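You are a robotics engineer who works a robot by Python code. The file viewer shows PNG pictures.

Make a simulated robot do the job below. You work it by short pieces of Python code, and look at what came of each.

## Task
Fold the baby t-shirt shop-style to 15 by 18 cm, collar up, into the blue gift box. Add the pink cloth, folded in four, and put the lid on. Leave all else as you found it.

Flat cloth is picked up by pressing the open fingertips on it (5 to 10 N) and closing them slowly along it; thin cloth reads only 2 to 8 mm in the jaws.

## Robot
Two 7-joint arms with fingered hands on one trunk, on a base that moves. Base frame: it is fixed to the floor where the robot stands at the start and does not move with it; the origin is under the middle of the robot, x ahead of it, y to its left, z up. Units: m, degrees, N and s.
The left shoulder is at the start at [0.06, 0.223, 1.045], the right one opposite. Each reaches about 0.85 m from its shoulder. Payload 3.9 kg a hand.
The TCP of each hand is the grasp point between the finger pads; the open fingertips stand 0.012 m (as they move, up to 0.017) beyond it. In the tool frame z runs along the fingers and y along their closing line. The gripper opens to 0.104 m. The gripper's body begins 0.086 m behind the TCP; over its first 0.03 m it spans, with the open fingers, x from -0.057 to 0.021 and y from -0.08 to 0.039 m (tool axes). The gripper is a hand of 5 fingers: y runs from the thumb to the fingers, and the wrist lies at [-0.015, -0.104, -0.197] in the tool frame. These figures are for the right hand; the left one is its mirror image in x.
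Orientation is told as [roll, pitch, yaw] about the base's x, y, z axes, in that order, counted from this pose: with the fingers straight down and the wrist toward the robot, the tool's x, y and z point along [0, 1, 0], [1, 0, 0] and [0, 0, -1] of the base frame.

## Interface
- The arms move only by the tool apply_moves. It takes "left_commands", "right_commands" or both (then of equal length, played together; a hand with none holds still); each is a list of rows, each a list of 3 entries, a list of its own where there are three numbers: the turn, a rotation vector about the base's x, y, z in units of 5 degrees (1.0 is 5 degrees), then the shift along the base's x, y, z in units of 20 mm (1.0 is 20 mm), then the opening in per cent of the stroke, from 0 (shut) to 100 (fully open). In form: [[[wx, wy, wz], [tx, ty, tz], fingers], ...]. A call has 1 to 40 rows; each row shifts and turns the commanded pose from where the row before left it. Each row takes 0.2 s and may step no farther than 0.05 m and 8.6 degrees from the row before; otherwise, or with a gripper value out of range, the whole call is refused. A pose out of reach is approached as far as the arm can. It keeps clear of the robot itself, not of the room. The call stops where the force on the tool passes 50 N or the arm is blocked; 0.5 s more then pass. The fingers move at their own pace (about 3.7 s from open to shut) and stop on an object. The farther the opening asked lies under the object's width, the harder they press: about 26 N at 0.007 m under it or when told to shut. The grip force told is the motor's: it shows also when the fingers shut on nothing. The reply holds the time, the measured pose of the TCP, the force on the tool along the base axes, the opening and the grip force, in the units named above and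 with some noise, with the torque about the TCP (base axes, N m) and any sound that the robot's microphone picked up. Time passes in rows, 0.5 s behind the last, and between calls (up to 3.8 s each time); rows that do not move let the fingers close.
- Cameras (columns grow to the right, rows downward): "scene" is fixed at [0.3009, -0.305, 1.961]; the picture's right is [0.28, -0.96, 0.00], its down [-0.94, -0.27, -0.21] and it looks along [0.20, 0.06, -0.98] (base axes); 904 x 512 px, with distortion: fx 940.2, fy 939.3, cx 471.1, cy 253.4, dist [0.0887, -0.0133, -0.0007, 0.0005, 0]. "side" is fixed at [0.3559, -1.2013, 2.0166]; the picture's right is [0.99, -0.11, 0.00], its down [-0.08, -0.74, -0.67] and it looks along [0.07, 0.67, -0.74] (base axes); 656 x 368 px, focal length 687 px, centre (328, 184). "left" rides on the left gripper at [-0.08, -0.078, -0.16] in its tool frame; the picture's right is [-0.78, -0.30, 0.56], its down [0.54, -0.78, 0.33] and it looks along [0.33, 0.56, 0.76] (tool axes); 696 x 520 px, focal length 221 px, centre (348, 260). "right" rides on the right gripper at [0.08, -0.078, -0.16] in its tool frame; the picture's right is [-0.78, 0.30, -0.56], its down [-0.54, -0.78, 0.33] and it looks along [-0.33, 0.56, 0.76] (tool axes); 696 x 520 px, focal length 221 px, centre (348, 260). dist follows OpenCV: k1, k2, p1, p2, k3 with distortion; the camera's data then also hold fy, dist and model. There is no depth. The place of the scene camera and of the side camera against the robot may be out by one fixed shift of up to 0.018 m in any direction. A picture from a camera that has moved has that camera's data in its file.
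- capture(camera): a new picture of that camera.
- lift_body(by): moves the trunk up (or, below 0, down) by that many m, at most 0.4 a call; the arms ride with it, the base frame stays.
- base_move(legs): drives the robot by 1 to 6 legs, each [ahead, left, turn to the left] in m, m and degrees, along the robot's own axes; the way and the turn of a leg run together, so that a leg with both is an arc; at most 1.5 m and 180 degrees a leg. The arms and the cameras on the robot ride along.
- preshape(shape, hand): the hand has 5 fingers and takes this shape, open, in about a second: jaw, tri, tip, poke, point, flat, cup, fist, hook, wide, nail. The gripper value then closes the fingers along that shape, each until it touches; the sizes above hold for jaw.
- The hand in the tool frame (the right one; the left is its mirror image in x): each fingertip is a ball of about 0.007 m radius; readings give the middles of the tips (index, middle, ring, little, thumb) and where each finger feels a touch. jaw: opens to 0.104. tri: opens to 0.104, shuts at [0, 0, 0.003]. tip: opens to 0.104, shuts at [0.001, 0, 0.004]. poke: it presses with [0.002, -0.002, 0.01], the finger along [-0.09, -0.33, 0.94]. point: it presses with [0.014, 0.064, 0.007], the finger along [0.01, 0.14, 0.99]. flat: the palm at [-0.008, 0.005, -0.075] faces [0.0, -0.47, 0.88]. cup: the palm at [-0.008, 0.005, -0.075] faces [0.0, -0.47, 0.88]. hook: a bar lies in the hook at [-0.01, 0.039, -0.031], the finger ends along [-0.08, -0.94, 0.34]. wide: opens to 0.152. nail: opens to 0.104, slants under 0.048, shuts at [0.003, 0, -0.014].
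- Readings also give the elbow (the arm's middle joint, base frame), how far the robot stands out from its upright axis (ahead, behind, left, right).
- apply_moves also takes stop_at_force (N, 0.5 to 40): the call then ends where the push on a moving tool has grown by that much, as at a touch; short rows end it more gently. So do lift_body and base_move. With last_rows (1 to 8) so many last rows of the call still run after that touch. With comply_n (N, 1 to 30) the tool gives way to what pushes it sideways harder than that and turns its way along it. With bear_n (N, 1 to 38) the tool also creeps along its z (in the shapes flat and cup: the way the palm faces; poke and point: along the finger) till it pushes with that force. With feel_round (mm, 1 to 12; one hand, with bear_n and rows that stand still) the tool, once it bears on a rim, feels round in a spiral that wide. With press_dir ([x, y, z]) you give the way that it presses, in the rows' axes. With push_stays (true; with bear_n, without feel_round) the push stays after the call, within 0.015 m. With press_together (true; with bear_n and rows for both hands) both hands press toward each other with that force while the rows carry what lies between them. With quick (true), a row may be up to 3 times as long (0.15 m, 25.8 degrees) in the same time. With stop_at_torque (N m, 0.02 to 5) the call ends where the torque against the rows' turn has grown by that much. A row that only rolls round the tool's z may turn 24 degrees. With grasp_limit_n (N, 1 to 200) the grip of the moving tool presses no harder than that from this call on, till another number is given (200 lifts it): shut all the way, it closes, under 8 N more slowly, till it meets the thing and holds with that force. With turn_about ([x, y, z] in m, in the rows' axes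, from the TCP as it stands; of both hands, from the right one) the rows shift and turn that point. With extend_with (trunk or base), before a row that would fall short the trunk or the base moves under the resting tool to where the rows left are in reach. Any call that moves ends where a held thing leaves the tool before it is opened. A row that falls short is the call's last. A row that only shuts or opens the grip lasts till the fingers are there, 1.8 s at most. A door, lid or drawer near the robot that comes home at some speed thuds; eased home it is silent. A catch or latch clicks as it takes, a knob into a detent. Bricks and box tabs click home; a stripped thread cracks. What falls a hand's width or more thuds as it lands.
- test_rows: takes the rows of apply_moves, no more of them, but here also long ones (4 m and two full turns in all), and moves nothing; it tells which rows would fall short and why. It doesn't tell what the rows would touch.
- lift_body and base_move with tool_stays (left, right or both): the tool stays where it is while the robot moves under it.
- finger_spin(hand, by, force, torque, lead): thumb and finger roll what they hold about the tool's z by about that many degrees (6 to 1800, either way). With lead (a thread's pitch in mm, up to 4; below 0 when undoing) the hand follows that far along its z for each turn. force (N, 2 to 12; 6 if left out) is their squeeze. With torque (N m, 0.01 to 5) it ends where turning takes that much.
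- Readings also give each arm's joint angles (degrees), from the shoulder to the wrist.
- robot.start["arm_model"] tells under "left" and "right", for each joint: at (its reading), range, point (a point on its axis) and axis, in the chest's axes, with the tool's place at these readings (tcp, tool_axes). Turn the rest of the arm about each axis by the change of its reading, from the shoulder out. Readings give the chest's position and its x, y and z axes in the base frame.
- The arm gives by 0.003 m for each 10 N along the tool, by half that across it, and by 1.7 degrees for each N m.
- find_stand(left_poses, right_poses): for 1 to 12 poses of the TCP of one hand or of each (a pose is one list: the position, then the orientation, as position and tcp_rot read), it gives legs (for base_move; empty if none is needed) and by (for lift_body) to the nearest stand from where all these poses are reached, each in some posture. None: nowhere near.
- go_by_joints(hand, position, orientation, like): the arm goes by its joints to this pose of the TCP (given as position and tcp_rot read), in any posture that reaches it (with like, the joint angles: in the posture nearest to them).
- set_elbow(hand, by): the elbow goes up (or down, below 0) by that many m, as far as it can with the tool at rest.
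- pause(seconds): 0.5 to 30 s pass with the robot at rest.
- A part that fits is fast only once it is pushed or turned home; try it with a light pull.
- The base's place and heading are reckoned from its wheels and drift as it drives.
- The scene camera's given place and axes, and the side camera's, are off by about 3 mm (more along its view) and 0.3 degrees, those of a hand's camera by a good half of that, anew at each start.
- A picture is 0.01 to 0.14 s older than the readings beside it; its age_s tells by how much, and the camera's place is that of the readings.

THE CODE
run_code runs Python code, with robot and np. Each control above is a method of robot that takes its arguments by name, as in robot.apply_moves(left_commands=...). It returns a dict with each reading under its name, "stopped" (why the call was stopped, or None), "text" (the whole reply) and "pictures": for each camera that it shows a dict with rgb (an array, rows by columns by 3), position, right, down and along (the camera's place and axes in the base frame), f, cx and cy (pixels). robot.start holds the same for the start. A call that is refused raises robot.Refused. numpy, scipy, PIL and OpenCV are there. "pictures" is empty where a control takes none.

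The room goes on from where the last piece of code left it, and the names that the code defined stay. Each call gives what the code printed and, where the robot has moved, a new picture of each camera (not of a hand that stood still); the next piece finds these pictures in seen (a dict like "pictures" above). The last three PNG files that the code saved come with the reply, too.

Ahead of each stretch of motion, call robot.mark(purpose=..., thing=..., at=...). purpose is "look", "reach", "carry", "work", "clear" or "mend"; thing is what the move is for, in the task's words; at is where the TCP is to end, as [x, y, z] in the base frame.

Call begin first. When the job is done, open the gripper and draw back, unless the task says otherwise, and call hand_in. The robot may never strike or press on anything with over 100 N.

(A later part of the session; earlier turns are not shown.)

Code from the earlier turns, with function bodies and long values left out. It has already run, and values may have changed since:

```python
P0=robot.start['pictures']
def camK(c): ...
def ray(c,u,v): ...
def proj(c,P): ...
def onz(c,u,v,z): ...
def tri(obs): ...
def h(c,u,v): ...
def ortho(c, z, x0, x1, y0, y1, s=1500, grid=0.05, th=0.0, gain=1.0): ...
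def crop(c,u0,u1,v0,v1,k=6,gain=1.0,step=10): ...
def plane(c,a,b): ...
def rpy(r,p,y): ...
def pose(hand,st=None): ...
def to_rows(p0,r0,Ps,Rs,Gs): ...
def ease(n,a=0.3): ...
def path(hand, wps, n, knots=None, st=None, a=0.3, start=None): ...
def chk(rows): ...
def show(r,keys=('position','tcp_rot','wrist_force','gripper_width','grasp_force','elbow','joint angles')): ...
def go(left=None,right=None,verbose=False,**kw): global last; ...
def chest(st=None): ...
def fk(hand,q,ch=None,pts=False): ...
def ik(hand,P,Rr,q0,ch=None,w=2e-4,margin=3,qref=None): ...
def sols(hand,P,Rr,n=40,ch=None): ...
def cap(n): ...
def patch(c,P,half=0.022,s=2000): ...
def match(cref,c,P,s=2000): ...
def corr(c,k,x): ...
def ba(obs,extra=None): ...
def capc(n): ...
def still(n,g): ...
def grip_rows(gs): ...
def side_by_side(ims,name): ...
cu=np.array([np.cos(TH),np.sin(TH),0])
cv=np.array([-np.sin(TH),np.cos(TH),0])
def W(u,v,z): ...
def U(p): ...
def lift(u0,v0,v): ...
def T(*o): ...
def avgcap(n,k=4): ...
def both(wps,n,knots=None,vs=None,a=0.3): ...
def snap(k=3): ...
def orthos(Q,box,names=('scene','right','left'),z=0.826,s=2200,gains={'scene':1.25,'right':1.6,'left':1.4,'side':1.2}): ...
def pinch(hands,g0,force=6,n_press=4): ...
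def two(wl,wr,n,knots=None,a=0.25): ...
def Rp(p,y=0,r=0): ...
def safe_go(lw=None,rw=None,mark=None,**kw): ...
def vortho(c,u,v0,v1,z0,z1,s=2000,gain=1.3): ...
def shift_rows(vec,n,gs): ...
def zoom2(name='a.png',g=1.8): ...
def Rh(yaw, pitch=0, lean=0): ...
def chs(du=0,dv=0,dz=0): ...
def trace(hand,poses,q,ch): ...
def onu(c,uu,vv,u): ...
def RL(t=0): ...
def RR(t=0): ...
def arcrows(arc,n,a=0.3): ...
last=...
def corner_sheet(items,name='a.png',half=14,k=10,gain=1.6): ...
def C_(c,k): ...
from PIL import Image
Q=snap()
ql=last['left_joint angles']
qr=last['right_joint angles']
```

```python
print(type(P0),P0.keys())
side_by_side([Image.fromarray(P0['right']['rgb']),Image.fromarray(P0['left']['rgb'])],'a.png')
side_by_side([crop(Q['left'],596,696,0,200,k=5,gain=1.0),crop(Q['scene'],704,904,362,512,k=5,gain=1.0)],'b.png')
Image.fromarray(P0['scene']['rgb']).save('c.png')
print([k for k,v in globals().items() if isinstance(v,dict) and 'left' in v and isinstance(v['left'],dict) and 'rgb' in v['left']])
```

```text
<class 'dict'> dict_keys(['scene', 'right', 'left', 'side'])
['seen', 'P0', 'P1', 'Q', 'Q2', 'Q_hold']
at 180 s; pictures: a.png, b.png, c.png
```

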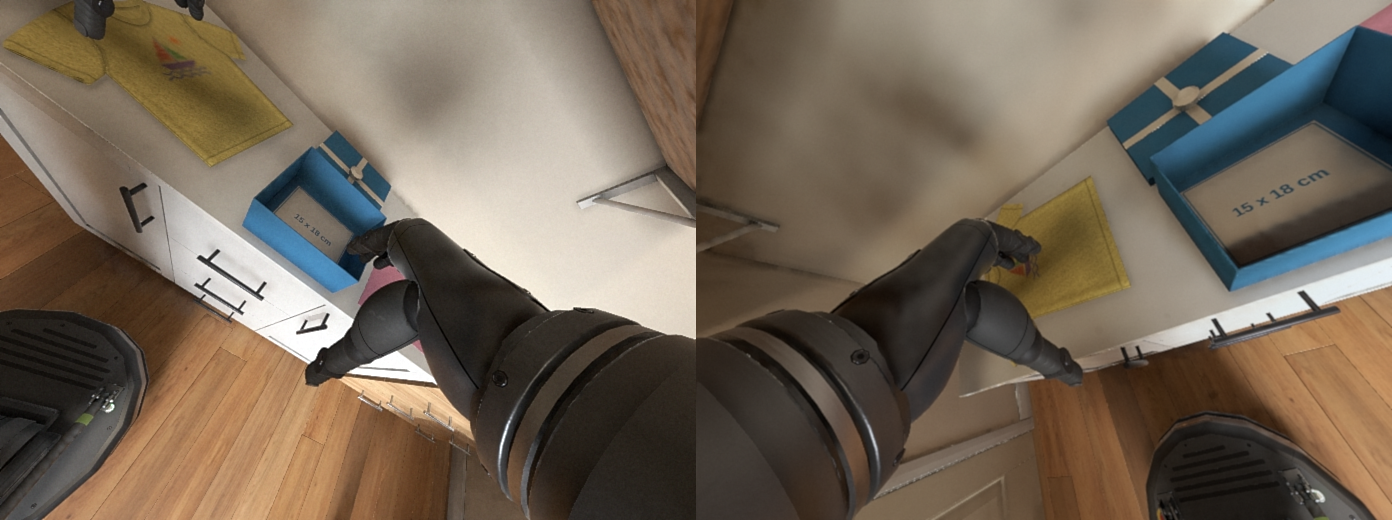

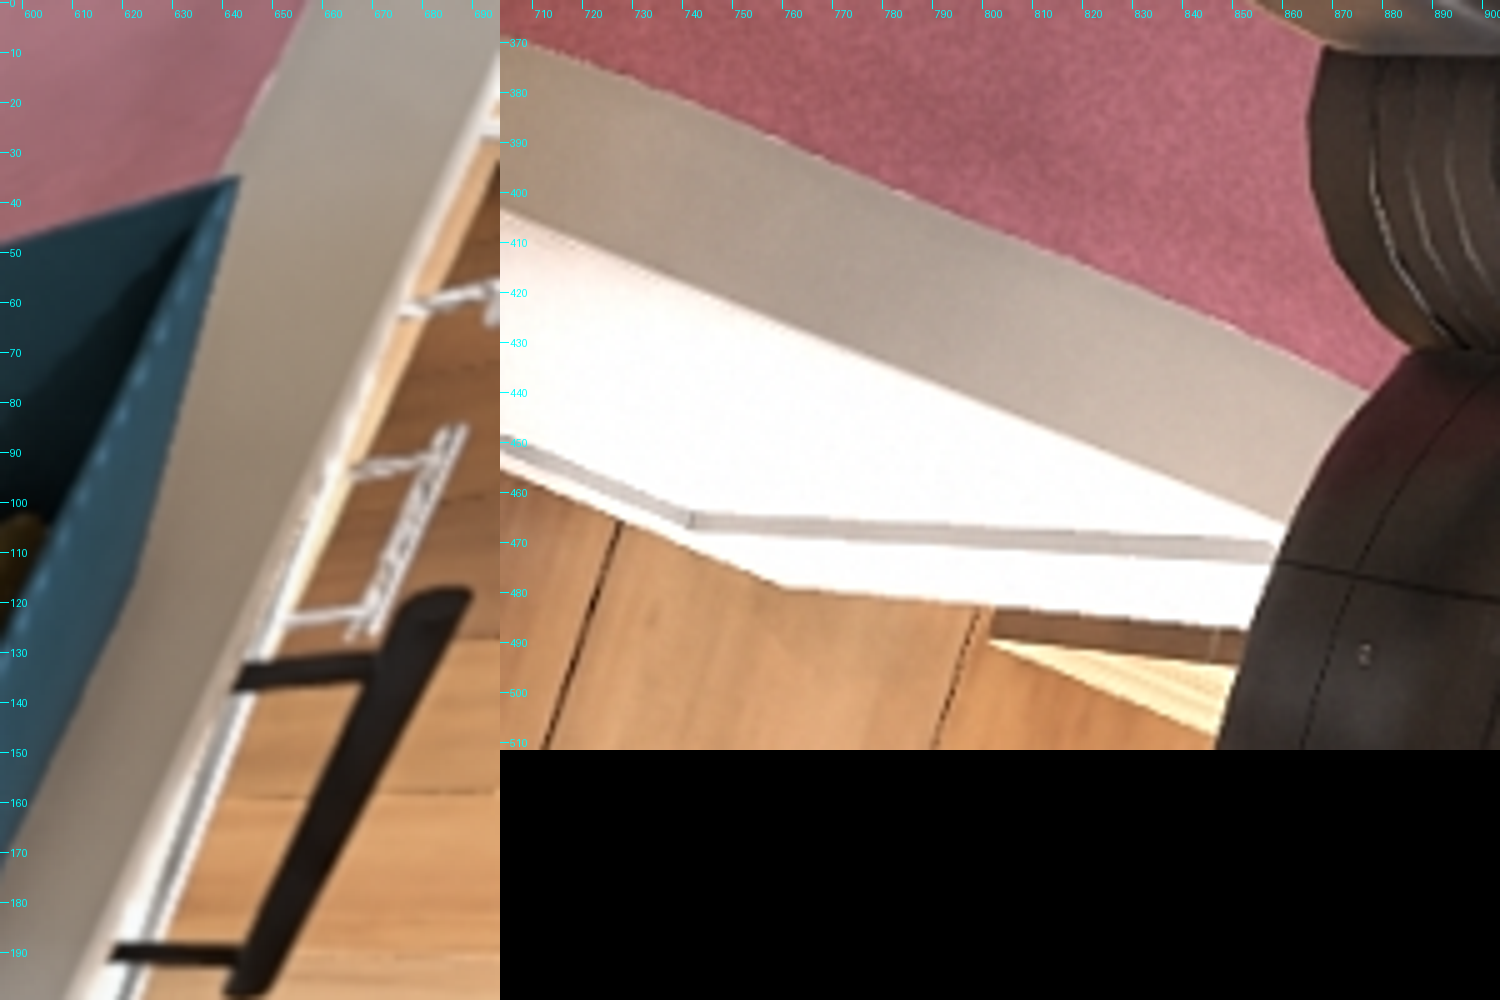

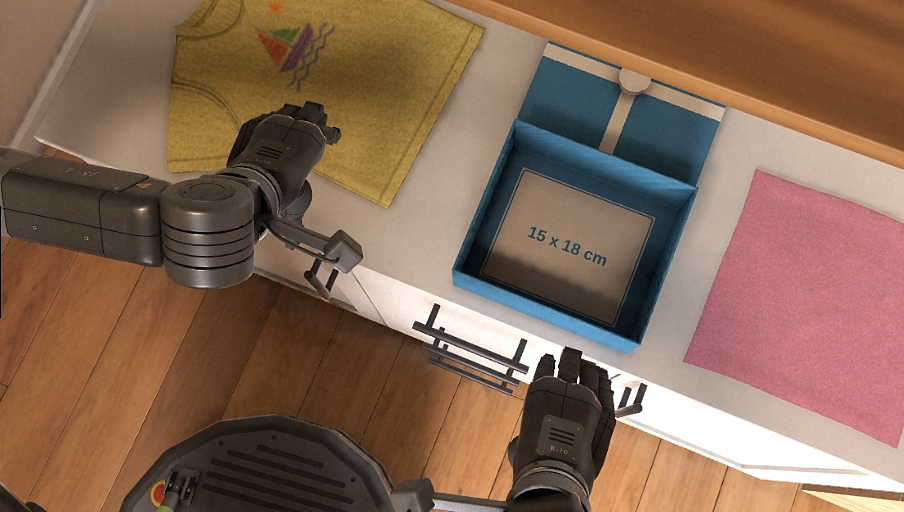

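```python
for p in [(450,447),(449,515)]: print(U(onz(P0['right'],*p,0.0)))
print('near right corner of pink', U(onz(Q['scene'],896.5,447,0.822)), 'near left',U(onz(Q['scene'],684,362,0.822)),'far left',U(onz(Q['scene'],755.5,169.5,0.822)))
for name,ch in (('back .05 right .12',chs(-0.05,-0.12)),('back .07 right .13',chs(-0.07,-0.13))):
    print(name)
    pl=[(W(0.68,-0.35,0.96),Rh(-20,-4,0)),(W(0.765,-0.475,0.835),Rh(-8,-2,0)),(W(0.65,-0.475,0.93),Rh(-8,-15,0)),(W(0.543,-0.475,0.845),Rh(-8,-22,0)),(W(0.58,-0.475,0.92),Rh(-50,-10,5)),(W(0.636,-0.47,0.835),Rh(-88,-2,12)),(W(0.636,-0.59,0.93),Rh(-88,10,12)),(W(0.636,-0.695,0.845),Rh(-88,15,12)),(W(0.7,-0.45,0.95),Rh(-30,0,0)),(W(0.812,-0.277,0.86),Rh(0,-2,0)),(W(0.595,-0.28,0.95),Rh(0,-2,0))]
    pr=[(W(0.68,-0.55,0.96),Rh(55,-4,0)),(W(0.765,-0.702,0.835),Rh(8,-2,0)),(W(0.65,-0.702,0.93),Rh(8,-15,0)),(W(0.543,-0.702,0.845),Rh(8,-22,0)),(W(0.53,-0.62,0.92),Rh(50,-10,5)),(W(0.53,-0.47,0.835),Rh(88,-2,12)),(W(0.53,-0.59,0.93),Rh(88,-10,12)),(W(0.53,-0.695,0.845),Rh(88,-15,12)),(W(0.585,-0.6,0.84),Rh(90,-2,0)),(W(0.585,-0.4,1.0),Rh(90,-10,0)),(W(0.585,-0.235,0.89),Rh(90,-5,0))]
    trace('left',pl,ql,ch);trace('right',pr,qr,ch)
```

```text
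[ 0.5355 -2.0111  0.    ]
[ 0.2022 -2.0598  0.    ]
near right corner of pink [ 0.5175 -0.7148  0.822 ] near left [ 0.5158 -0.4584  0.822 ] far left [ 0.7751 -0.4584  0.822 ]
back .05 right .12
   left [ 0.68 -0.35  0.96] [114.  38. -92.  88.  83. -59.  28.] err 0.0 0.0 margin 55 elbow [ 0.34 -0.1   1.11] wrist [ 0.57 -0.3   1.15]
   left [ 0.765 -0.475  0.835] [102.   9. -99.  60.  69. -54.  46.] err 0.0 0.0 margin 32 elbow [ 0.43 -0.25  1.06] wrist [ 0.66 -0.44  1.03]
   left [ 0.65  -0.475  0.93 ] [110.  26. -94. 105.  50. -69.  74.] err 0.0 0.0 margin 39 elbow [ 0.39 -0.16  1.1 ] wrist [ 0.5  -0.44  1.09]
   left [ 0.543 -0.475  0.845] [  98.   30. -101.  131.   21.  -83.   95.] err 0.0 0.0 margin 13 elbow [ 0.38 -0.14  1.03] wrist [ 0.38 -0.44  0.99]
   left [ 0.58  -0.475  0.92 ] [100.  40. -82. 112.  74. -50.  20.] err 0.0 0.0 margin 32 elbow [ 0.35 -0.1   1.05] wrist [ 0.49 -0.36  1.09]
   left [ 0.636 -0.47   0.835] [ 88.  27. -75.  82.  98. -62. -50.] err 0.0 0.0 margin 50 elbow [ 0.38 -0.16  0.99] wrist [ 0.61 -0.36  1.03]
   left [ 0.636 -0.59   0.93 ] [104.   3. -79.  68.  94. -73. -33.] err 0.0 0.0 margin 26 elbow [ 0.43 -0.28  1.08] wrist [ 0.6  -0.52  1.14]
   left [ 0.636 -0.695  0.845] [ 99. -18. -86.  47.  88. -68. -33.] err 0.0 0.0 margin 5 elbow [ 0.42 -0.4   1.05] wrist [ 0.6  -0.64  1.06]
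   left [ 0.7  -0.45  0.95] [105.  21. -79.  75.  80. -68.  18.] err 0.0 0.0 margin 44 elbow [ 0.4  -0.18  1.08] wrist [ 0.62 -0.38  1.15]
   left [ 0.812 -0.277  0.86 ] [ 98.  20. -84.  45.  71. -56.  22.] err 0.0 0.0 margin 43 elbow [ 0.41 -0.19  1.04] wrist [ 0.7  -0.26  1.05]
   left [ 0.595 -0.28   0.95 ] [106.  53. -80. 110.  69. -78.  52.] err 0.0 0.0 margin 34 elbow [ 0.29 -0.05  1.07] wrist [ 0.48 -0.27  1.14]
   right [ 0.68 -0.55  0.96] [106.  35. -81.  86.  91. -62.   5.] err 0.0 0.0 margin 53 elbow [ 0.46 -0.9   1.08] wrist [ 0.62 -0.66  1.15]
   right [ 0.765 -0.702  0.835] [ 96.  43. -87.  83.  60. -60.  46.] err 0.0 0.0 margin 55 elbow [ 0.44 -0.94  1.03] wrist [ 0.66 -0.73  1.03]
   right [ 0.65  -0.702  0.93 ] [100.  59. -82. 121.  49. -72.  65.] err 0.0 0.0 margin 23 elbow [ 0.37 -1.01  1.05] wrist [ 0.5  -0.74  1.09]
   right [ 0.543 -0.702  0.845] [ 86.  66. -90. 141.  19. -74.  85.] err 0.0209 1.4 margin 3 elbow [ 0.34 -1.04  1.01] wrist [ 0.4  -0.74  0.99]
   right [ 0.53 -0.62  0.92] [100.  63. -80. 134.  67. -55.  34.] err 0.0 0.0 margin 10 elbow [ 0.36 -1.02  1.05] wrist [ 0.44 -0.73  1.09]
   right [ 0.53  -0.47   0.835] [ 95.  32. -89. 112.  75. -51.  -2.] err 0.0 0.0 margin 32 elbow [ 0.46 -0.88  1.03] wrist [ 0.5  -0.58  1.03]
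   right [ 0.53 -0.59  0.93] [ 96.  57. -75. 120. 101. -53. -24.] err 0.0 0.0 margin 24 elbow [ 0.39 -1.    1.04] wrist [ 0.5  -0.73  1.1 ]
   right [ 0.53  -0.695  0.845] [ 80.  76. -76. 118. 119. -44. -61.] err 0.0 0.0 margin 26 elbow [ 0.29 -1.06  1.02] wrist [ 0.51 -0.85  1.01]
   right [ 0.585 -0.6    0.84 ] [ 94.  47. -84.  98. 109. -59. -38.] err 0.0 0.0 margin 46 elbow [ 0.42 -0.96  1.03] wrist [ 0.6  -0.71  1.03]
   right [ 0.585 -0.4    1.   ] [109.  18. -80.  79. 113. -60. -23.] err 0.0 0.0 margin 41 elbow [ 0.48 -0.81  1.1 ] wrist [ 0.6  -0.54  1.18]
   right [ 0.585 -0.235  0.89 ] [102. -15. -86.  44. 109. -56. -30.] err 0.0 0.0 margin 8 elbow [ 0.46 -0.62  1.06] wrist [ 0.6  -0.36  1.08]
back .07 right .13
   left [ 0.68 -0.35  0.96] [114.  36. -93.  83.  85. -58.  23.] err 0.0 0.0 margin 54 elbow [ 0.33 -0.12  1.11] wrist [ 0.57 -0.3   1.15]
   left [ 0.765 -0.475  0.835] [ 102.    7. -100.   53.   73.  -52.   40.] err 0.0 0.0 margin 30 elbow [ 0.41 -0.27  1.06] wrist [ 0.66 -0.44  1.03]
   left [ 0.65  -0.475  0.93 ] [110.  26. -94. 101.  51. -65.  71.] err 0.0 0.0 margin 43 elbow [ 0.37 -0.17  1.1 ] wrist [ 0.5  -0.44  1.09]
   left [ 0.543 -0.475  0.845] [  97.   32. -100.  128.   22.  -79.   92.] err 0.0 0.0 margin 16 elbow [ 0.35 -0.14  1.03] wrist [ 0.38 -0.44  0.99]
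   left [ 0.58  -0.475  0.92 ] [ 98.  39. -80. 108.  76. -51.  14.] err 0.0 0.0 margin 36 elbow [ 0.33 -0.11  1.04] wrist [ 0.49 -0.36  1.09]
   left [ 0.636 -0.47   0.835] [ 87.  25. -73.  76.  99. -64. -54.] err 0.0 0.0 margin 48 elbow [ 0.37 -0.17  0.99] wrist [ 0.61 -0.36  1.03]
   left [ 0.636 -0.59   0.93 ] [104.   2. -77.  62.  94. -74. -38.] err 0.0 0.0 margin 25 elbow [ 0.41 -0.3   1.07] wrist [ 0.6  -0.52  1.14]
   left [ 0.636 -0.695  0.845] [ 99. -19. -84.  40.  89. -69. -39.] err 0.0 0.0 margin 4 elbow [ 0.4  -0.42  1.04] wrist [ 0.6  -0.64  1.06]
   left [ 0.7  -0.45  0.95] [104.  19. -77.  69.  80. -68.  13.] err 0.0 0.0 margin 42 elbow [ 0.39 -0.2   1.07] wrist [ 0.62 -0.38  1.15]
   left [ 0.812 -0.277  0.86 ] [ 98.  14. -81.  31.  74. -55.  12.] err 0.0 0.0 margin 29 elbow [ 0.4  -0.23  1.04] wrist [ 0.7  -0.26  1.05]
   left [ 0.595 -0.28   0.95 ] [105.  52. -78. 105.  68. -77.  48.] err 0.0 0.0 margin 38 elbow [ 0.27 -0.06  1.07] wrist [ 0.48 -0.27  1.14]
   right [ 0.68 -0.55  0.96] [106.  31. -82.  80.  93. -61.   1.] err 0.0 0.0 margin 54 elbow [ 0.44 -0.89  1.08] wrist [ 0.62 -0.66  1.15]
   right [ 0.765 -0.702  0.835] [ 97.  39. -88.  77.  62. -59.  44.] err 0.0 0.0 margin 56 elbow [ 0.43 -0.93  1.04] wrist [ 0.66 -0.73  1.03]
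   right [ 0.65  -0.702  0.93 ] [101.  56. -83. 116.  49. -71.  65.] err 0.0 0.0 margin 28 elbow [ 0.37 -1.01  1.06] wrist [ 0.5  -0.74  1.09]
   right [ 0.543 -0.702  0.845] [ 86.  64. -90. 141.  18. -76.  85.] err 0.0027 0.2 margin 3 elbow [ 0.33 -1.04  1.01] wrist [ 0.38 -0.74  0.99]
   right [ 0.53 -0.62  0.92] [ 98.  60. -80. 130.  67. -55.  33.] err 0.0 0.0 margin 14 elbow [ 0.35 -1.02  1.05] wrist [ 0.44 -0.73  1.09]
   right [ 0.53  -0.47   0.835] [ 94.  30. -87. 107.  77. -51.  -6.] err 0.0 0.0 margin 37 elbow [ 0.45 -0.88  1.02] wrist [ 0.5  -0.58  1.03]
   right [ 0.53 -0.59  0.93] [ 95.  53. -73. 115. 100. -55. -26.] err 0.0 0.0 margin 29 elbow [ 0.38 -1.    1.04] wrist [ 0.5  -0.73  1.1 ]
   right [ 0.53  -0.695  0.845] [ 78.  71. -72. 114. 117. -46. -60.] err 0.0 0.0 margin 30 elbow [ 0.29 -1.06  1.01] wrist [ 0.51 -0.85  1.01]
   right [ 0.585 -0.6    0.84 ] [ 92.  43. -82.  93. 108. -62. -40.] err 0.0 0.0 margin 51 elbow [ 0.41 -0.95  1.02] wrist [ 0.6  -0.71  1.03]
   right [ 0.585 -0.4    1.   ] [107.  14. -77.  72. 112. -63. -26.] err 0.0 0.0 margin 37 elbow [ 0.46 -0.79  1.09] wrist [ 0.6  -0.54  1.18]
   right [ 0.585 -0.235  0.89 ] [103. -20. -89.  32. 117. -57. -39.] err 0.0026 0.3 margin 3 elbow [ 0.42 -0.61  1.06] wrist [ 0.6  -0.36  1.08]
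at 180 s; pictures: none, as the robot has not moved
```

```python
def longrows(hand,wps):
    p,r=pose(hand);rows=[]
    for u,v,z,R,g in wps:
        P=W(u,v,z);rows.append([list(map(float,np.degrees((R*r.inv()).as_rotvec())/5)),list(map(float,(P-p)/0.02)),g]);p,r=P,R
    return rows
wl=[(0.59,-0.06,1.0,Rh(-35,-5,3),42),(0.68,-0.30,0.98,Rh(-20,-4,0),42),(0.75,-0.475,0.95,Rh(-12,-2,0),42),(0.765,-0.475,0.835,Rh(-12,-2,0),42),(0.65,-0.475,0.93,Rh(-12,-8,0),0),(0.543,-0.475,0.843,Rh(-12,-10,0),0),(0.535,-0.475,0.88,Rh(-12,-8,0),40),(0.53,-0.475,0.89,Rh(-50,-2,3),40),(0.53,-0.47,0.835,Rh(-85,-1,6),40),(0.53,-0.59,0.93,Rh(-85,3,6),0),(0.53,-0.69,0.845,Rh(-85,5,6),0)]
wr=[(0.6,-0.27,0.97,Rh(92,-4,0),42),(0.68,-0.54,0.97,Rh(50,-4,0),42),(0.75,-0.70,0.95,Rh(20,-2,0),42),(0.765,-0.70,0.835,Rh(20,-2,0),42),(0.65,-0.70,0.93,Rh(20,-8,0),0),(0.543,-0.70,0.843,Rh(20,-10,0),0),(0.535,-0.70,0.88,Rh(20,-8,0),40),(0.62,-0.62,0.89,Rh(60,-2,0),40),(0.636,-0.47,0.835,Rh(88,-1,0),40),(0.636,-0.59,0.93,Rh(88,-5,0),0),(0.636,-0.69,0.845,Rh(88,-8,0),0)]
trace('left',[(W(*w[:3]),w[3]) for w in wl],ql,chs());trace('right',[(W(*w[:3]),w[3]) for w in wr],qr,chs())
print(robot.test_rows(left_commands=longrows('left',wl),right_commands=longrows('right',wr))['text'])
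```

```text
left [ 0.59 -0.06  1.  ] [118.  74. -86. 103. 107. -65. -12.] err 0.0 0.0 margin 41 elbow [0.22 0.12 1.08] wrist [0.49 0.02 1.18]
   left [ 0.68 -0.3   0.98] [117.  34. -91.  99.  78. -65.  43.] err 0.0 0.0 margin 45 elbow [0.4  0.   1.13] wrist [ 0.57 -0.25  1.17]
   left [ 0.75  -0.475  0.95 ] [114.  -1. -94.  66.  74. -67.  53.] err 0.0 0.0 margin 22 elbow [ 0.47 -0.19  1.13] wrist [ 0.64 -0.44  1.14]
   left [ 0.765 -0.475  0.835] [ 104.   -2. -100.   64.   66.  -58.   58.] err 0.0 0.0 margin 21 elbow [ 0.48 -0.19  1.07] wrist [ 0.66 -0.44  1.03]
   left [ 0.65  -0.475  0.93 ] [115.   8. -95.  99.  61. -73.  80.] err 0.0 0.0 margin 31 elbow [ 0.47 -0.14  1.13] wrist [ 0.53 -0.43  1.11]
   left [ 0.543 -0.475  0.843] [ 108.    6. -102.  121.   44.  -84.  103.] err 0.0 0.0 margin 23 elbow [ 0.48 -0.14  1.09] wrist [ 0.41 -0.43  1.02]
   left [ 0.535 -0.475  0.88 ] [112.   7. -96. 121.  53. -86. 100.] err 0.0 0.0 margin 23 elbow [ 0.47 -0.14  1.11] wrist [ 0.41 -0.43  1.06]
   left [ 0.53  -0.475  0.89 ] [110.  18. -94. 119.  65. -59.  53.] err 0.0 0.0 margin 25 elbow [ 0.46 -0.08  1.1 ] wrist [ 0.46 -0.38  1.08]
   left [ 0.53  -0.47   0.835] [ 99.  21. -92. 110.  84. -49.  -3.] err 0.0 0.0 margin 34 elbow [ 0.46 -0.06  1.04] wrist [ 0.51 -0.36  1.03]
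   left [ 0.53 -0.59  0.93] [110.  -3. -86.  90.  93. -60.   2.] err 0.0 0.0 margin 20 elbow [ 0.48 -0.2   1.11] wrist [ 0.52 -0.5   1.13]
   left [ 0.53  -0.69   0.845] [100. -20. -90.  72.  84. -57.   1.] err 0.0064 0.8 margin 3 elbow [ 0.47 -0.29  1.05] wrist [ 0.51 -0.59  1.05]
   right [ 0.6  -0.27  0.97] [105.  15. -78.  84. 105. -64. -16.] err 0.0 0.0 margin 38 elbow [ 0.53 -0.67  1.08] wrist [ 0.62 -0.39  1.16]
   right [ 0.68 -0.54  0.97] [106.  55. -78. 104.  93. -65.   7.] err 0.0 0.0 margin 40 elbow [ 0.44 -0.87  1.08] wrist [ 0.62 -0.64  1.16]
   right [ 0.75 -0.7   0.95] [106.  64. -81.  93.  83. -66.  17.] err 0.0 0.0 margin 49 elbow [ 0.4  -0.91  1.07] wrist [ 0.65 -0.75  1.14]
   right [ 0.765 -0.7    0.835] [ 94.  64. -86.  91.  76. -51.  18.] err 0.0 0.0 margin 53 elbow [ 0.4  -0.91  1.04] wrist [ 0.67 -0.75  1.03]
   right [ 0.65 -0.7   0.93] [102.  83. -80. 120.  76. -60.  29.] err 0.0 0.0 margin 24 elbow [ 0.31 -0.95  1.06] wrist [ 0.53 -0.76  1.11]
   right [ 0.543 -0.7    0.843] [ 95. 101. -93. 141.  57. -44.  40.] err 0.0041 0.5 margin 3 elbow [ 0.2  -0.97  1.05] wrist [ 0.42 -0.76  1.02]
   right [ 0.535 -0.7    0.88 ] [ 99. 101. -86. 141.  70. -52.  34.] err 0.0069 0.9 margin 3 elbow [ 0.2  -0.97  1.05] wrist [ 0.43 -0.76  1.06]
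   right [ 0.62 -0.62  0.89] [ 98.  73. -81. 114. 101. -58. -14.] err 0.0 0.0 margin 30 elbow [ 0.36 -0.93  1.05] wrist [ 0.58 -0.72  1.08]
   right [ 0.636 -0.47   0.835] [ 92.  45. -82.  98. 105. -60. -33.] err 0.0 0.0 margin 46 elbow [ 0.48 -0.83  1.02] wrist [ 0.65 -0.58  1.03]
   right [ 0.636 -0.59   0.93 ] [ 97.  61. -73.  97. 120. -74. -46.] err 0.0 0.0 margin 41 elbow [ 0.42 -0.9   1.05] wrist [ 0.65 -0.71  1.12]
   right [ 0.636 -0.69   0.845] [ 85.  72. -75.  90. 127. -72. -70.] err 0.0 0.0 margin 37 elbow [ 0.36 -0.93  1.02] wrist [ 0.65 -0.82  1.03]
every row is in reach
left fingertips at the last pose, as now bent (base frame): [[0.443, -0.773, 0.839], [0.46, -0.773, 0.84], [0.477, -0.774, 0.846], [0.49, -0.777, 0.859], [0.45, -0.717, 0.845]]
right fingertips at the last pose, as now bent (base frame): [[0.553, -0.728, 0.845], [0.57, -0.73, 0.845], [0.587, -0.733, 0.849], [0.602, -0.735, 0.862], [0.551, -0.785, 0.838]]
at 180 s; pictures: scene, side
```

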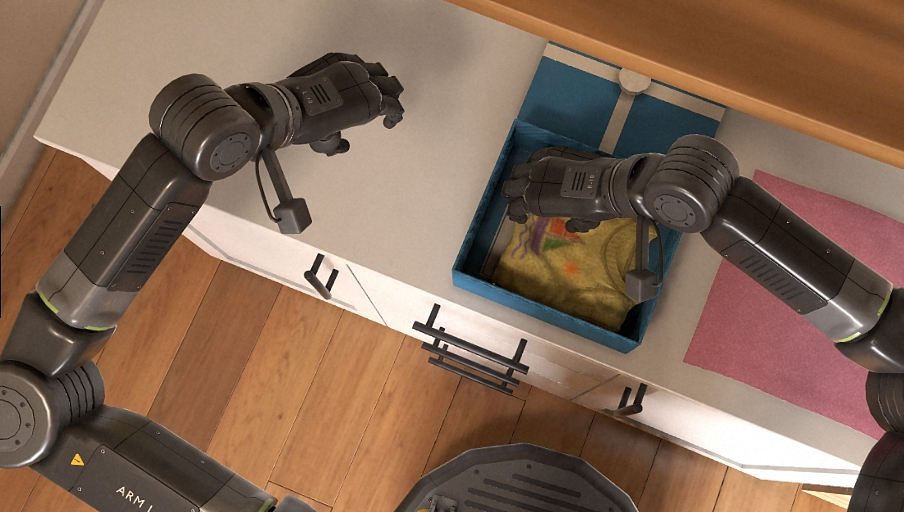

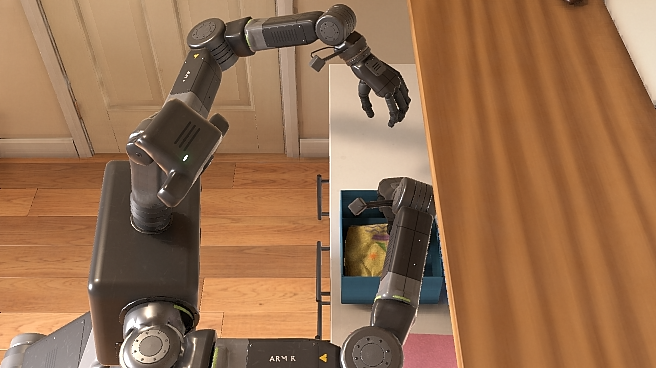

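```python
RL=Rh(-12,-2,0);RR=Rh(16,-2,0)
def tcp_for_thumb(u,v,yaw,half=0.028):
    return u+half*np.cos(np.radians(yaw)),v+half*np.sin(np.radians(yaw))
pl=tcp_for_thumb(0.736,-0.476,-12);pr=tcp_for_thumb(0.736,-0.698,16);print(pl,pr)
wl=[(0.60,-0.07,0.995,Rh(-33,-5,3),40),(0.68,-0.28,0.975,Rh(-22,-4,1),40),(0.748,-0.462,0.935,Rh(-14,-2,0),40),(pl[0],pl[1],0.858,RL,40)]
wr=[(0.60,-0.30,0.962,Rh(88,-4,0),40),(0.675,-0.53,0.955,Rh(54,-3,0),40),(0.745,-0.672,0.915,Rh(24,-2,0),40),(pr[0],pr[1],0.858,RR,40)]
lw,rw=two(wl,wr,24,knots=[0,0.2,0.52,0.8,1],a=0.2);print(chk(lw),chk(rw))
# clearance of the right fingertips over the rim on the way
p,r_=pose('right')
for row in rw[:12]:
    p=p+np.array(row[1])*0.02;print(np.round(U(p),3),end=' ')
r=safe_go(lw,rw,('reach','pink cloth',W(pr[0],pr[1],0.858)))
Q=snap()
orthos(Q,(0.46,0.86,-0.78,-0.38),names=('scene','right','left'),z=0.822,s=2400)
```

```text
(np.float64(0.7633881328205465), np.float64(-0.48182152734289724)) (np.float64(0.7629153274862729), np.float64(-0.690282154037124))
(np.float64(0.0448), np.float64(2.2)) (np.float64(0.0459), np.float64(6.41))
[ 0.592 -0.245  0.915] [ 0.593 -0.246  0.919] [ 0.593 -0.251  0.929] [ 0.594 -0.261  0.942] [ 0.597 -0.276  0.955] [ 0.599 -0.295  0.962] [ 0.604 -0.319  0.962] [ 0.613 -0.353  0.961] [ 0.626 -0.394  0.96 ] [ 0.641 -0.437  0.959] [ 0.656 -0.48   0.958] [ 0.67  -0.518  0.956] t 185.8 stopped None
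  left {'position': [0.705, -0.5641, 0.8579], 'tcp_rot': [0.1, -1.9, -18.5], 'wrist_force': [-0.1, 0.0, 0.3], 'gripper_width': 0.0413, 'grasp_force': 0.0, 'elbow': [0.459, -0.246, 1.062], 'joint angles': [102.9, -1.6, -93.4, 64.7, 62.9, -63.1, 55.4]}
  right {'position': [0.681, -0.7712, 0.858], 'tcp_rot': [-0.1, -2.2, 9.7], 'wrist_force': [0.1, -0.6, 0.1], 'gripper_width': 0.041, 'grasp_force': 0.0, 'elbow': [0.304, -0.947, 1.046], 'joint angles': [99.5, 63.0, -88.2, 94.9, 72.6, -55.6, 27.7]}
at 186 s; pictures: scene, right, left, side, o_scene.png, o_right.png, o_left.png
```

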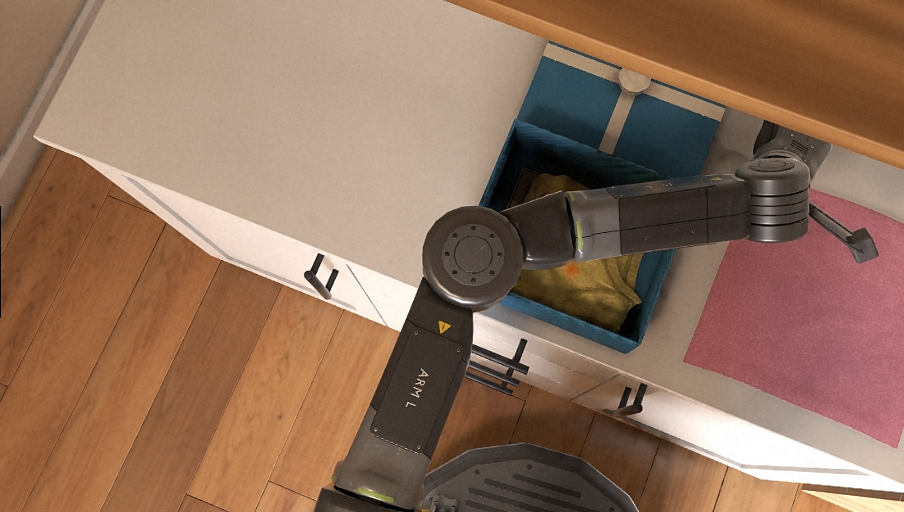

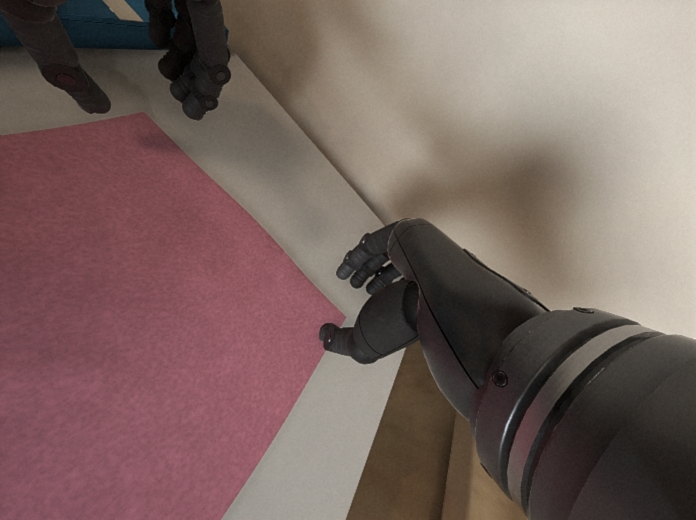

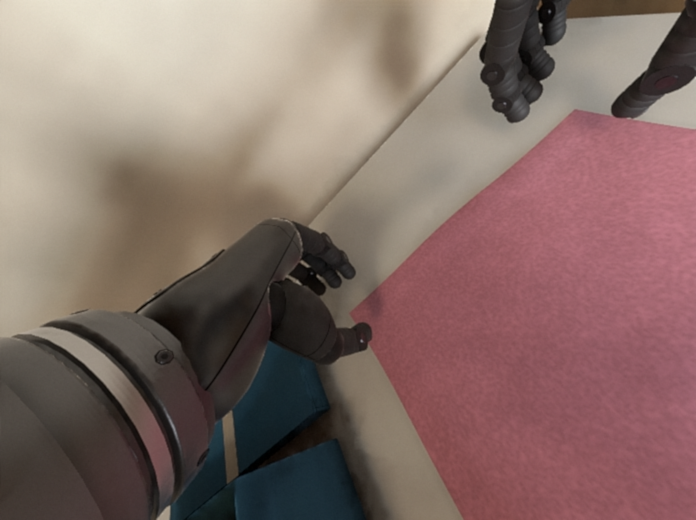

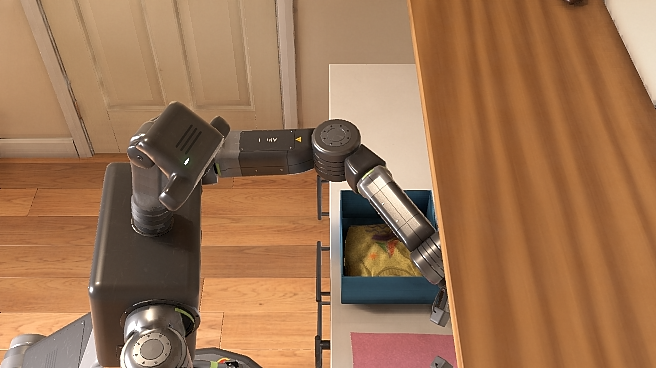

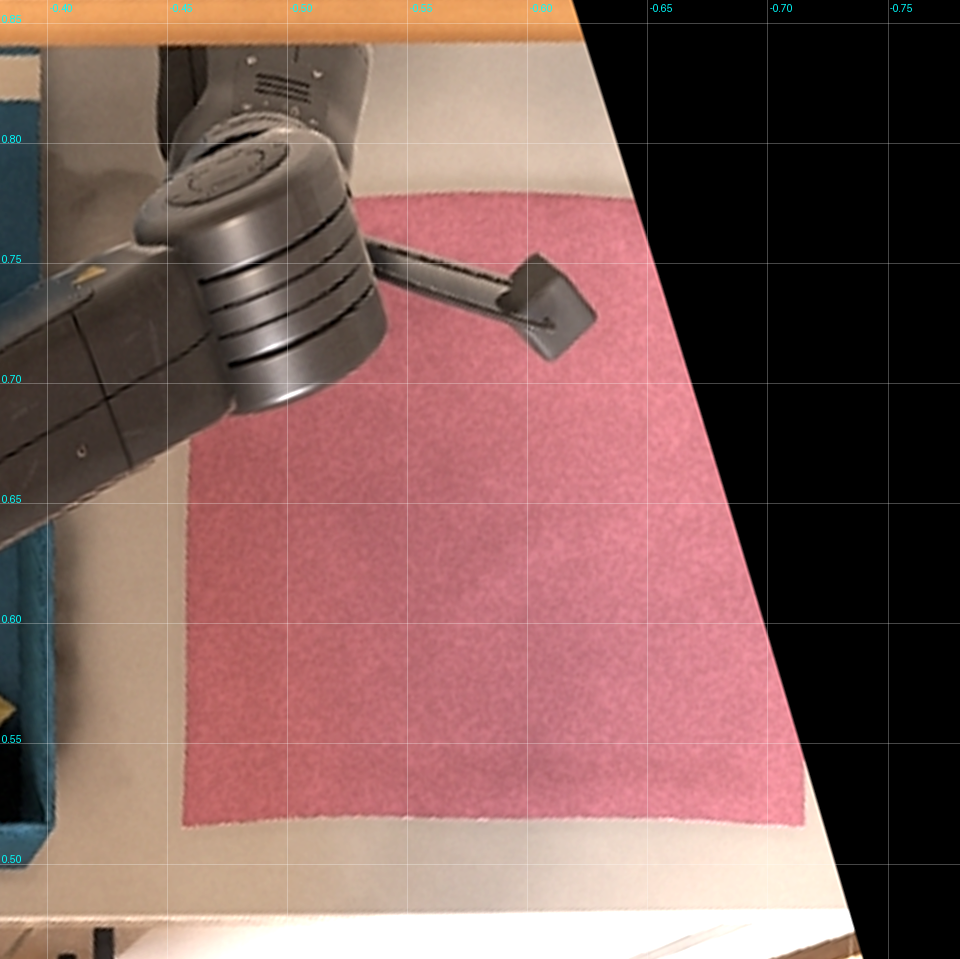

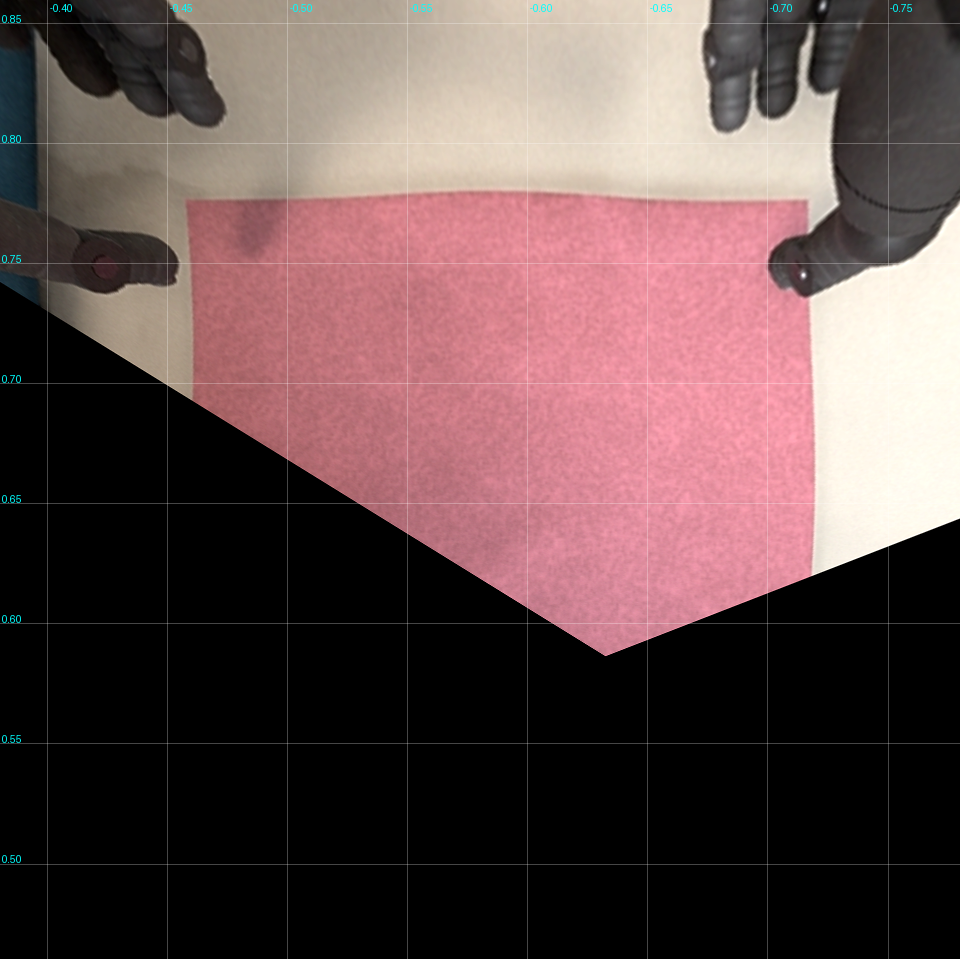

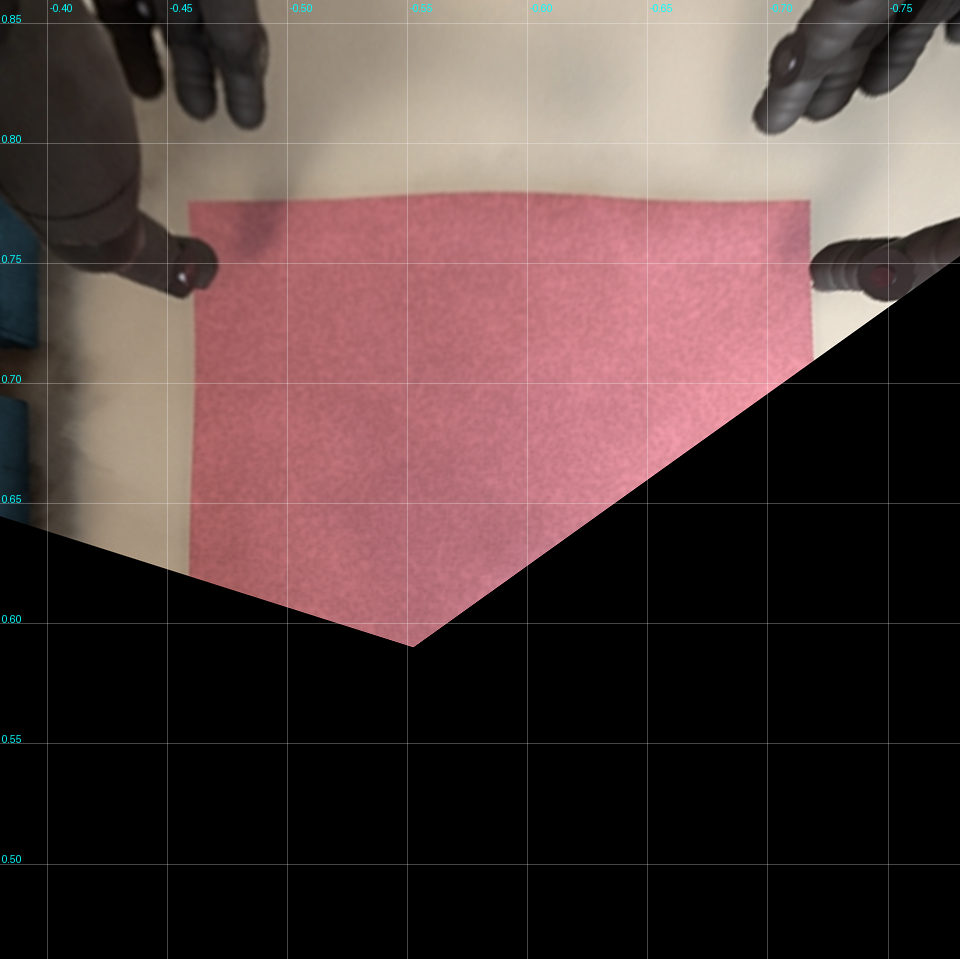

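```python
for hd in('left','right'): print(hd,[np.round(U(np.array(t)),3) for t in last[hd+'_fingertips']])
lw,rw=two([(pl[0]+0.001,pl[1],0.839,RL,40)],[(pr[0]+0.001,pr[1]-0.001,0.839,RR,40)],4,knots=[0,1])
robot.mark(purpose='reach',thing='pink cloth',at=list(map(float,W(pr[0],pr[1],0.833))))
go(left=lw,right=rw)
gs=[35,30,25,20,15,10,5,0]
def ydir(yaw): return np.cos(np.radians(yaw))*cu+np.sin(np.radians(yaw))*cv
lw=still(6,40)+shift_rows(-0.017*ydir(-12),8,gs)+still(3,0)
rw=still(6,40)+shift_rows(-0.017*ydir(16),8,gs)+still(3,0)
r=go(left=lw,right=rw,bear_n=6,grasp_limit_n=14,verbose=True)
Q=snap()
side_by_side([crop(Q['left'],250,450,200,400,k=4,gain=1.5),crop(Q['right'],246,446,200,400,k=4,gain=1.5)],'a.png')
side_by_side([crop(Q['left'],496,696,0,200,k=4,gain=1.5),crop(Q['right'],0,200,0,200,k=4,gain=1.5)],'b.png')
```

```text
left [array([-0.009,  0.027,  0.004]), array([0.008, 0.029, 0.004]), array([0.025, 0.031, 0.   ]), array([ 0.04 ,  0.035, -0.012]), array([ 0.003, -0.028,  0.003])]
right [array([0.003, 0.029, 0.003]), array([-0.014,  0.027,  0.005]), array([-0.031,  0.025,  0.001]), array([-0.046,  0.026, -0.012]), array([ 0.004, -0.029,  0.003])]
t 187.0 stopped None
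  left {'position': [0.7054, -0.5643, 0.839], 'tcp_rot': [0.1, -1.8, -18.4], 'wrist_force': [-0.2, 0.3, 0.3], 'gripper_width': 0.0413, 'grasp_force': 0.0, 'elbow': [0.459, -0.246, 1.052], 'joint angles': [101.0, -1.7, -94.2, 64.5, 61.2, -61.9, 56.2]}
  right {'position': [0.6822, -0.7719, 0.8388], 'tcp_rot': [0.0, -2.2, 9.3], 'wrist_force': [0.2, -0.2, -0.1], 'gripper_width': 0.041, 'grasp_force': 0.1, 'elbow': [0.305, -0.947, 1.04], 'joint angles': [97.3, 62.9, -88.7, 94.6, 70.8, -53.5, 28.9]}
time_s: 190.9
left_position: [0.689, -0.5596, 0.8327]
left_tcp_rot: [0.0, -2.0, -18.5]
left_wrist_force: [-1.0, -2.4, 4.9]
left_mean force: [-0.48, -0.72, 7.11]
left_torque: [-0.09, -0.01, -0.02]
left_gripper_width: 0.0
left_grasp_force: 14.1
left_shape: jaw
left_fingertips: [[-0.0064, 0.0029, 0.0039], [0.0106, 0.0023, 0.0035], [0.028, -0.0013, 0.0007], [0.0415, 0.0021, -0.013], [-0.0008, -0.0058, 0.0031]]
left_joint angles: [100.4, 0.5, -94.4, 70.0, 59.0, -62.9, 59.7]
left_elbow: [0.46, -0.234, 1.048]
right_position: [0.6666, -0.774, 0.8329]
right_tcp_rot: [0.1, -2.2, 9.4]
right_wrist_force: [1.4, 2.6, 5.0]
right_mean force: [1.07, 1.11, 6.58]
right_torque: [0.0, 0.02, 0.02]
right_gripper_width: 0.0
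right_grasp_force: 14.2
right_shape: jaw
right_fingertips: [[0.0023, 0.0033, 0.003], [-0.011, 0.0019, 0.004], [-0.0295, -0.002, -0.0003], [-0.0416, 0.0018, -0.0113], [-0.0007, -0.0049, 0.0027]]
right_joint angles: [96.1, 65.3, -88.3, 97.8, 69.8, -53.0, 29.9]
right_elbow: [0.293, -0.954, 1.037]
left joints allow a turn about the tool's z of: [80.0, -60.0]
right joints allow a turn about the tool's z of: [170.0, -120.0]
trunk travel left (down, up): [-0.172, 0.219]
robot x, y, heading: [0.0707, -0.4376, 0.7]
stands out: [0.66, 0.42, 0.28, 0.58]
chest position: [0.096, -0.4444, 1.0528]
chest axes: [[0.9848, 0.0076, -0.1734], [-0.0075, 1.0, 0.0016], [0.1734, -0.0003, 0.9848]]
at 191 s; pictures: scene, right, left, side, a.png, b.png
```

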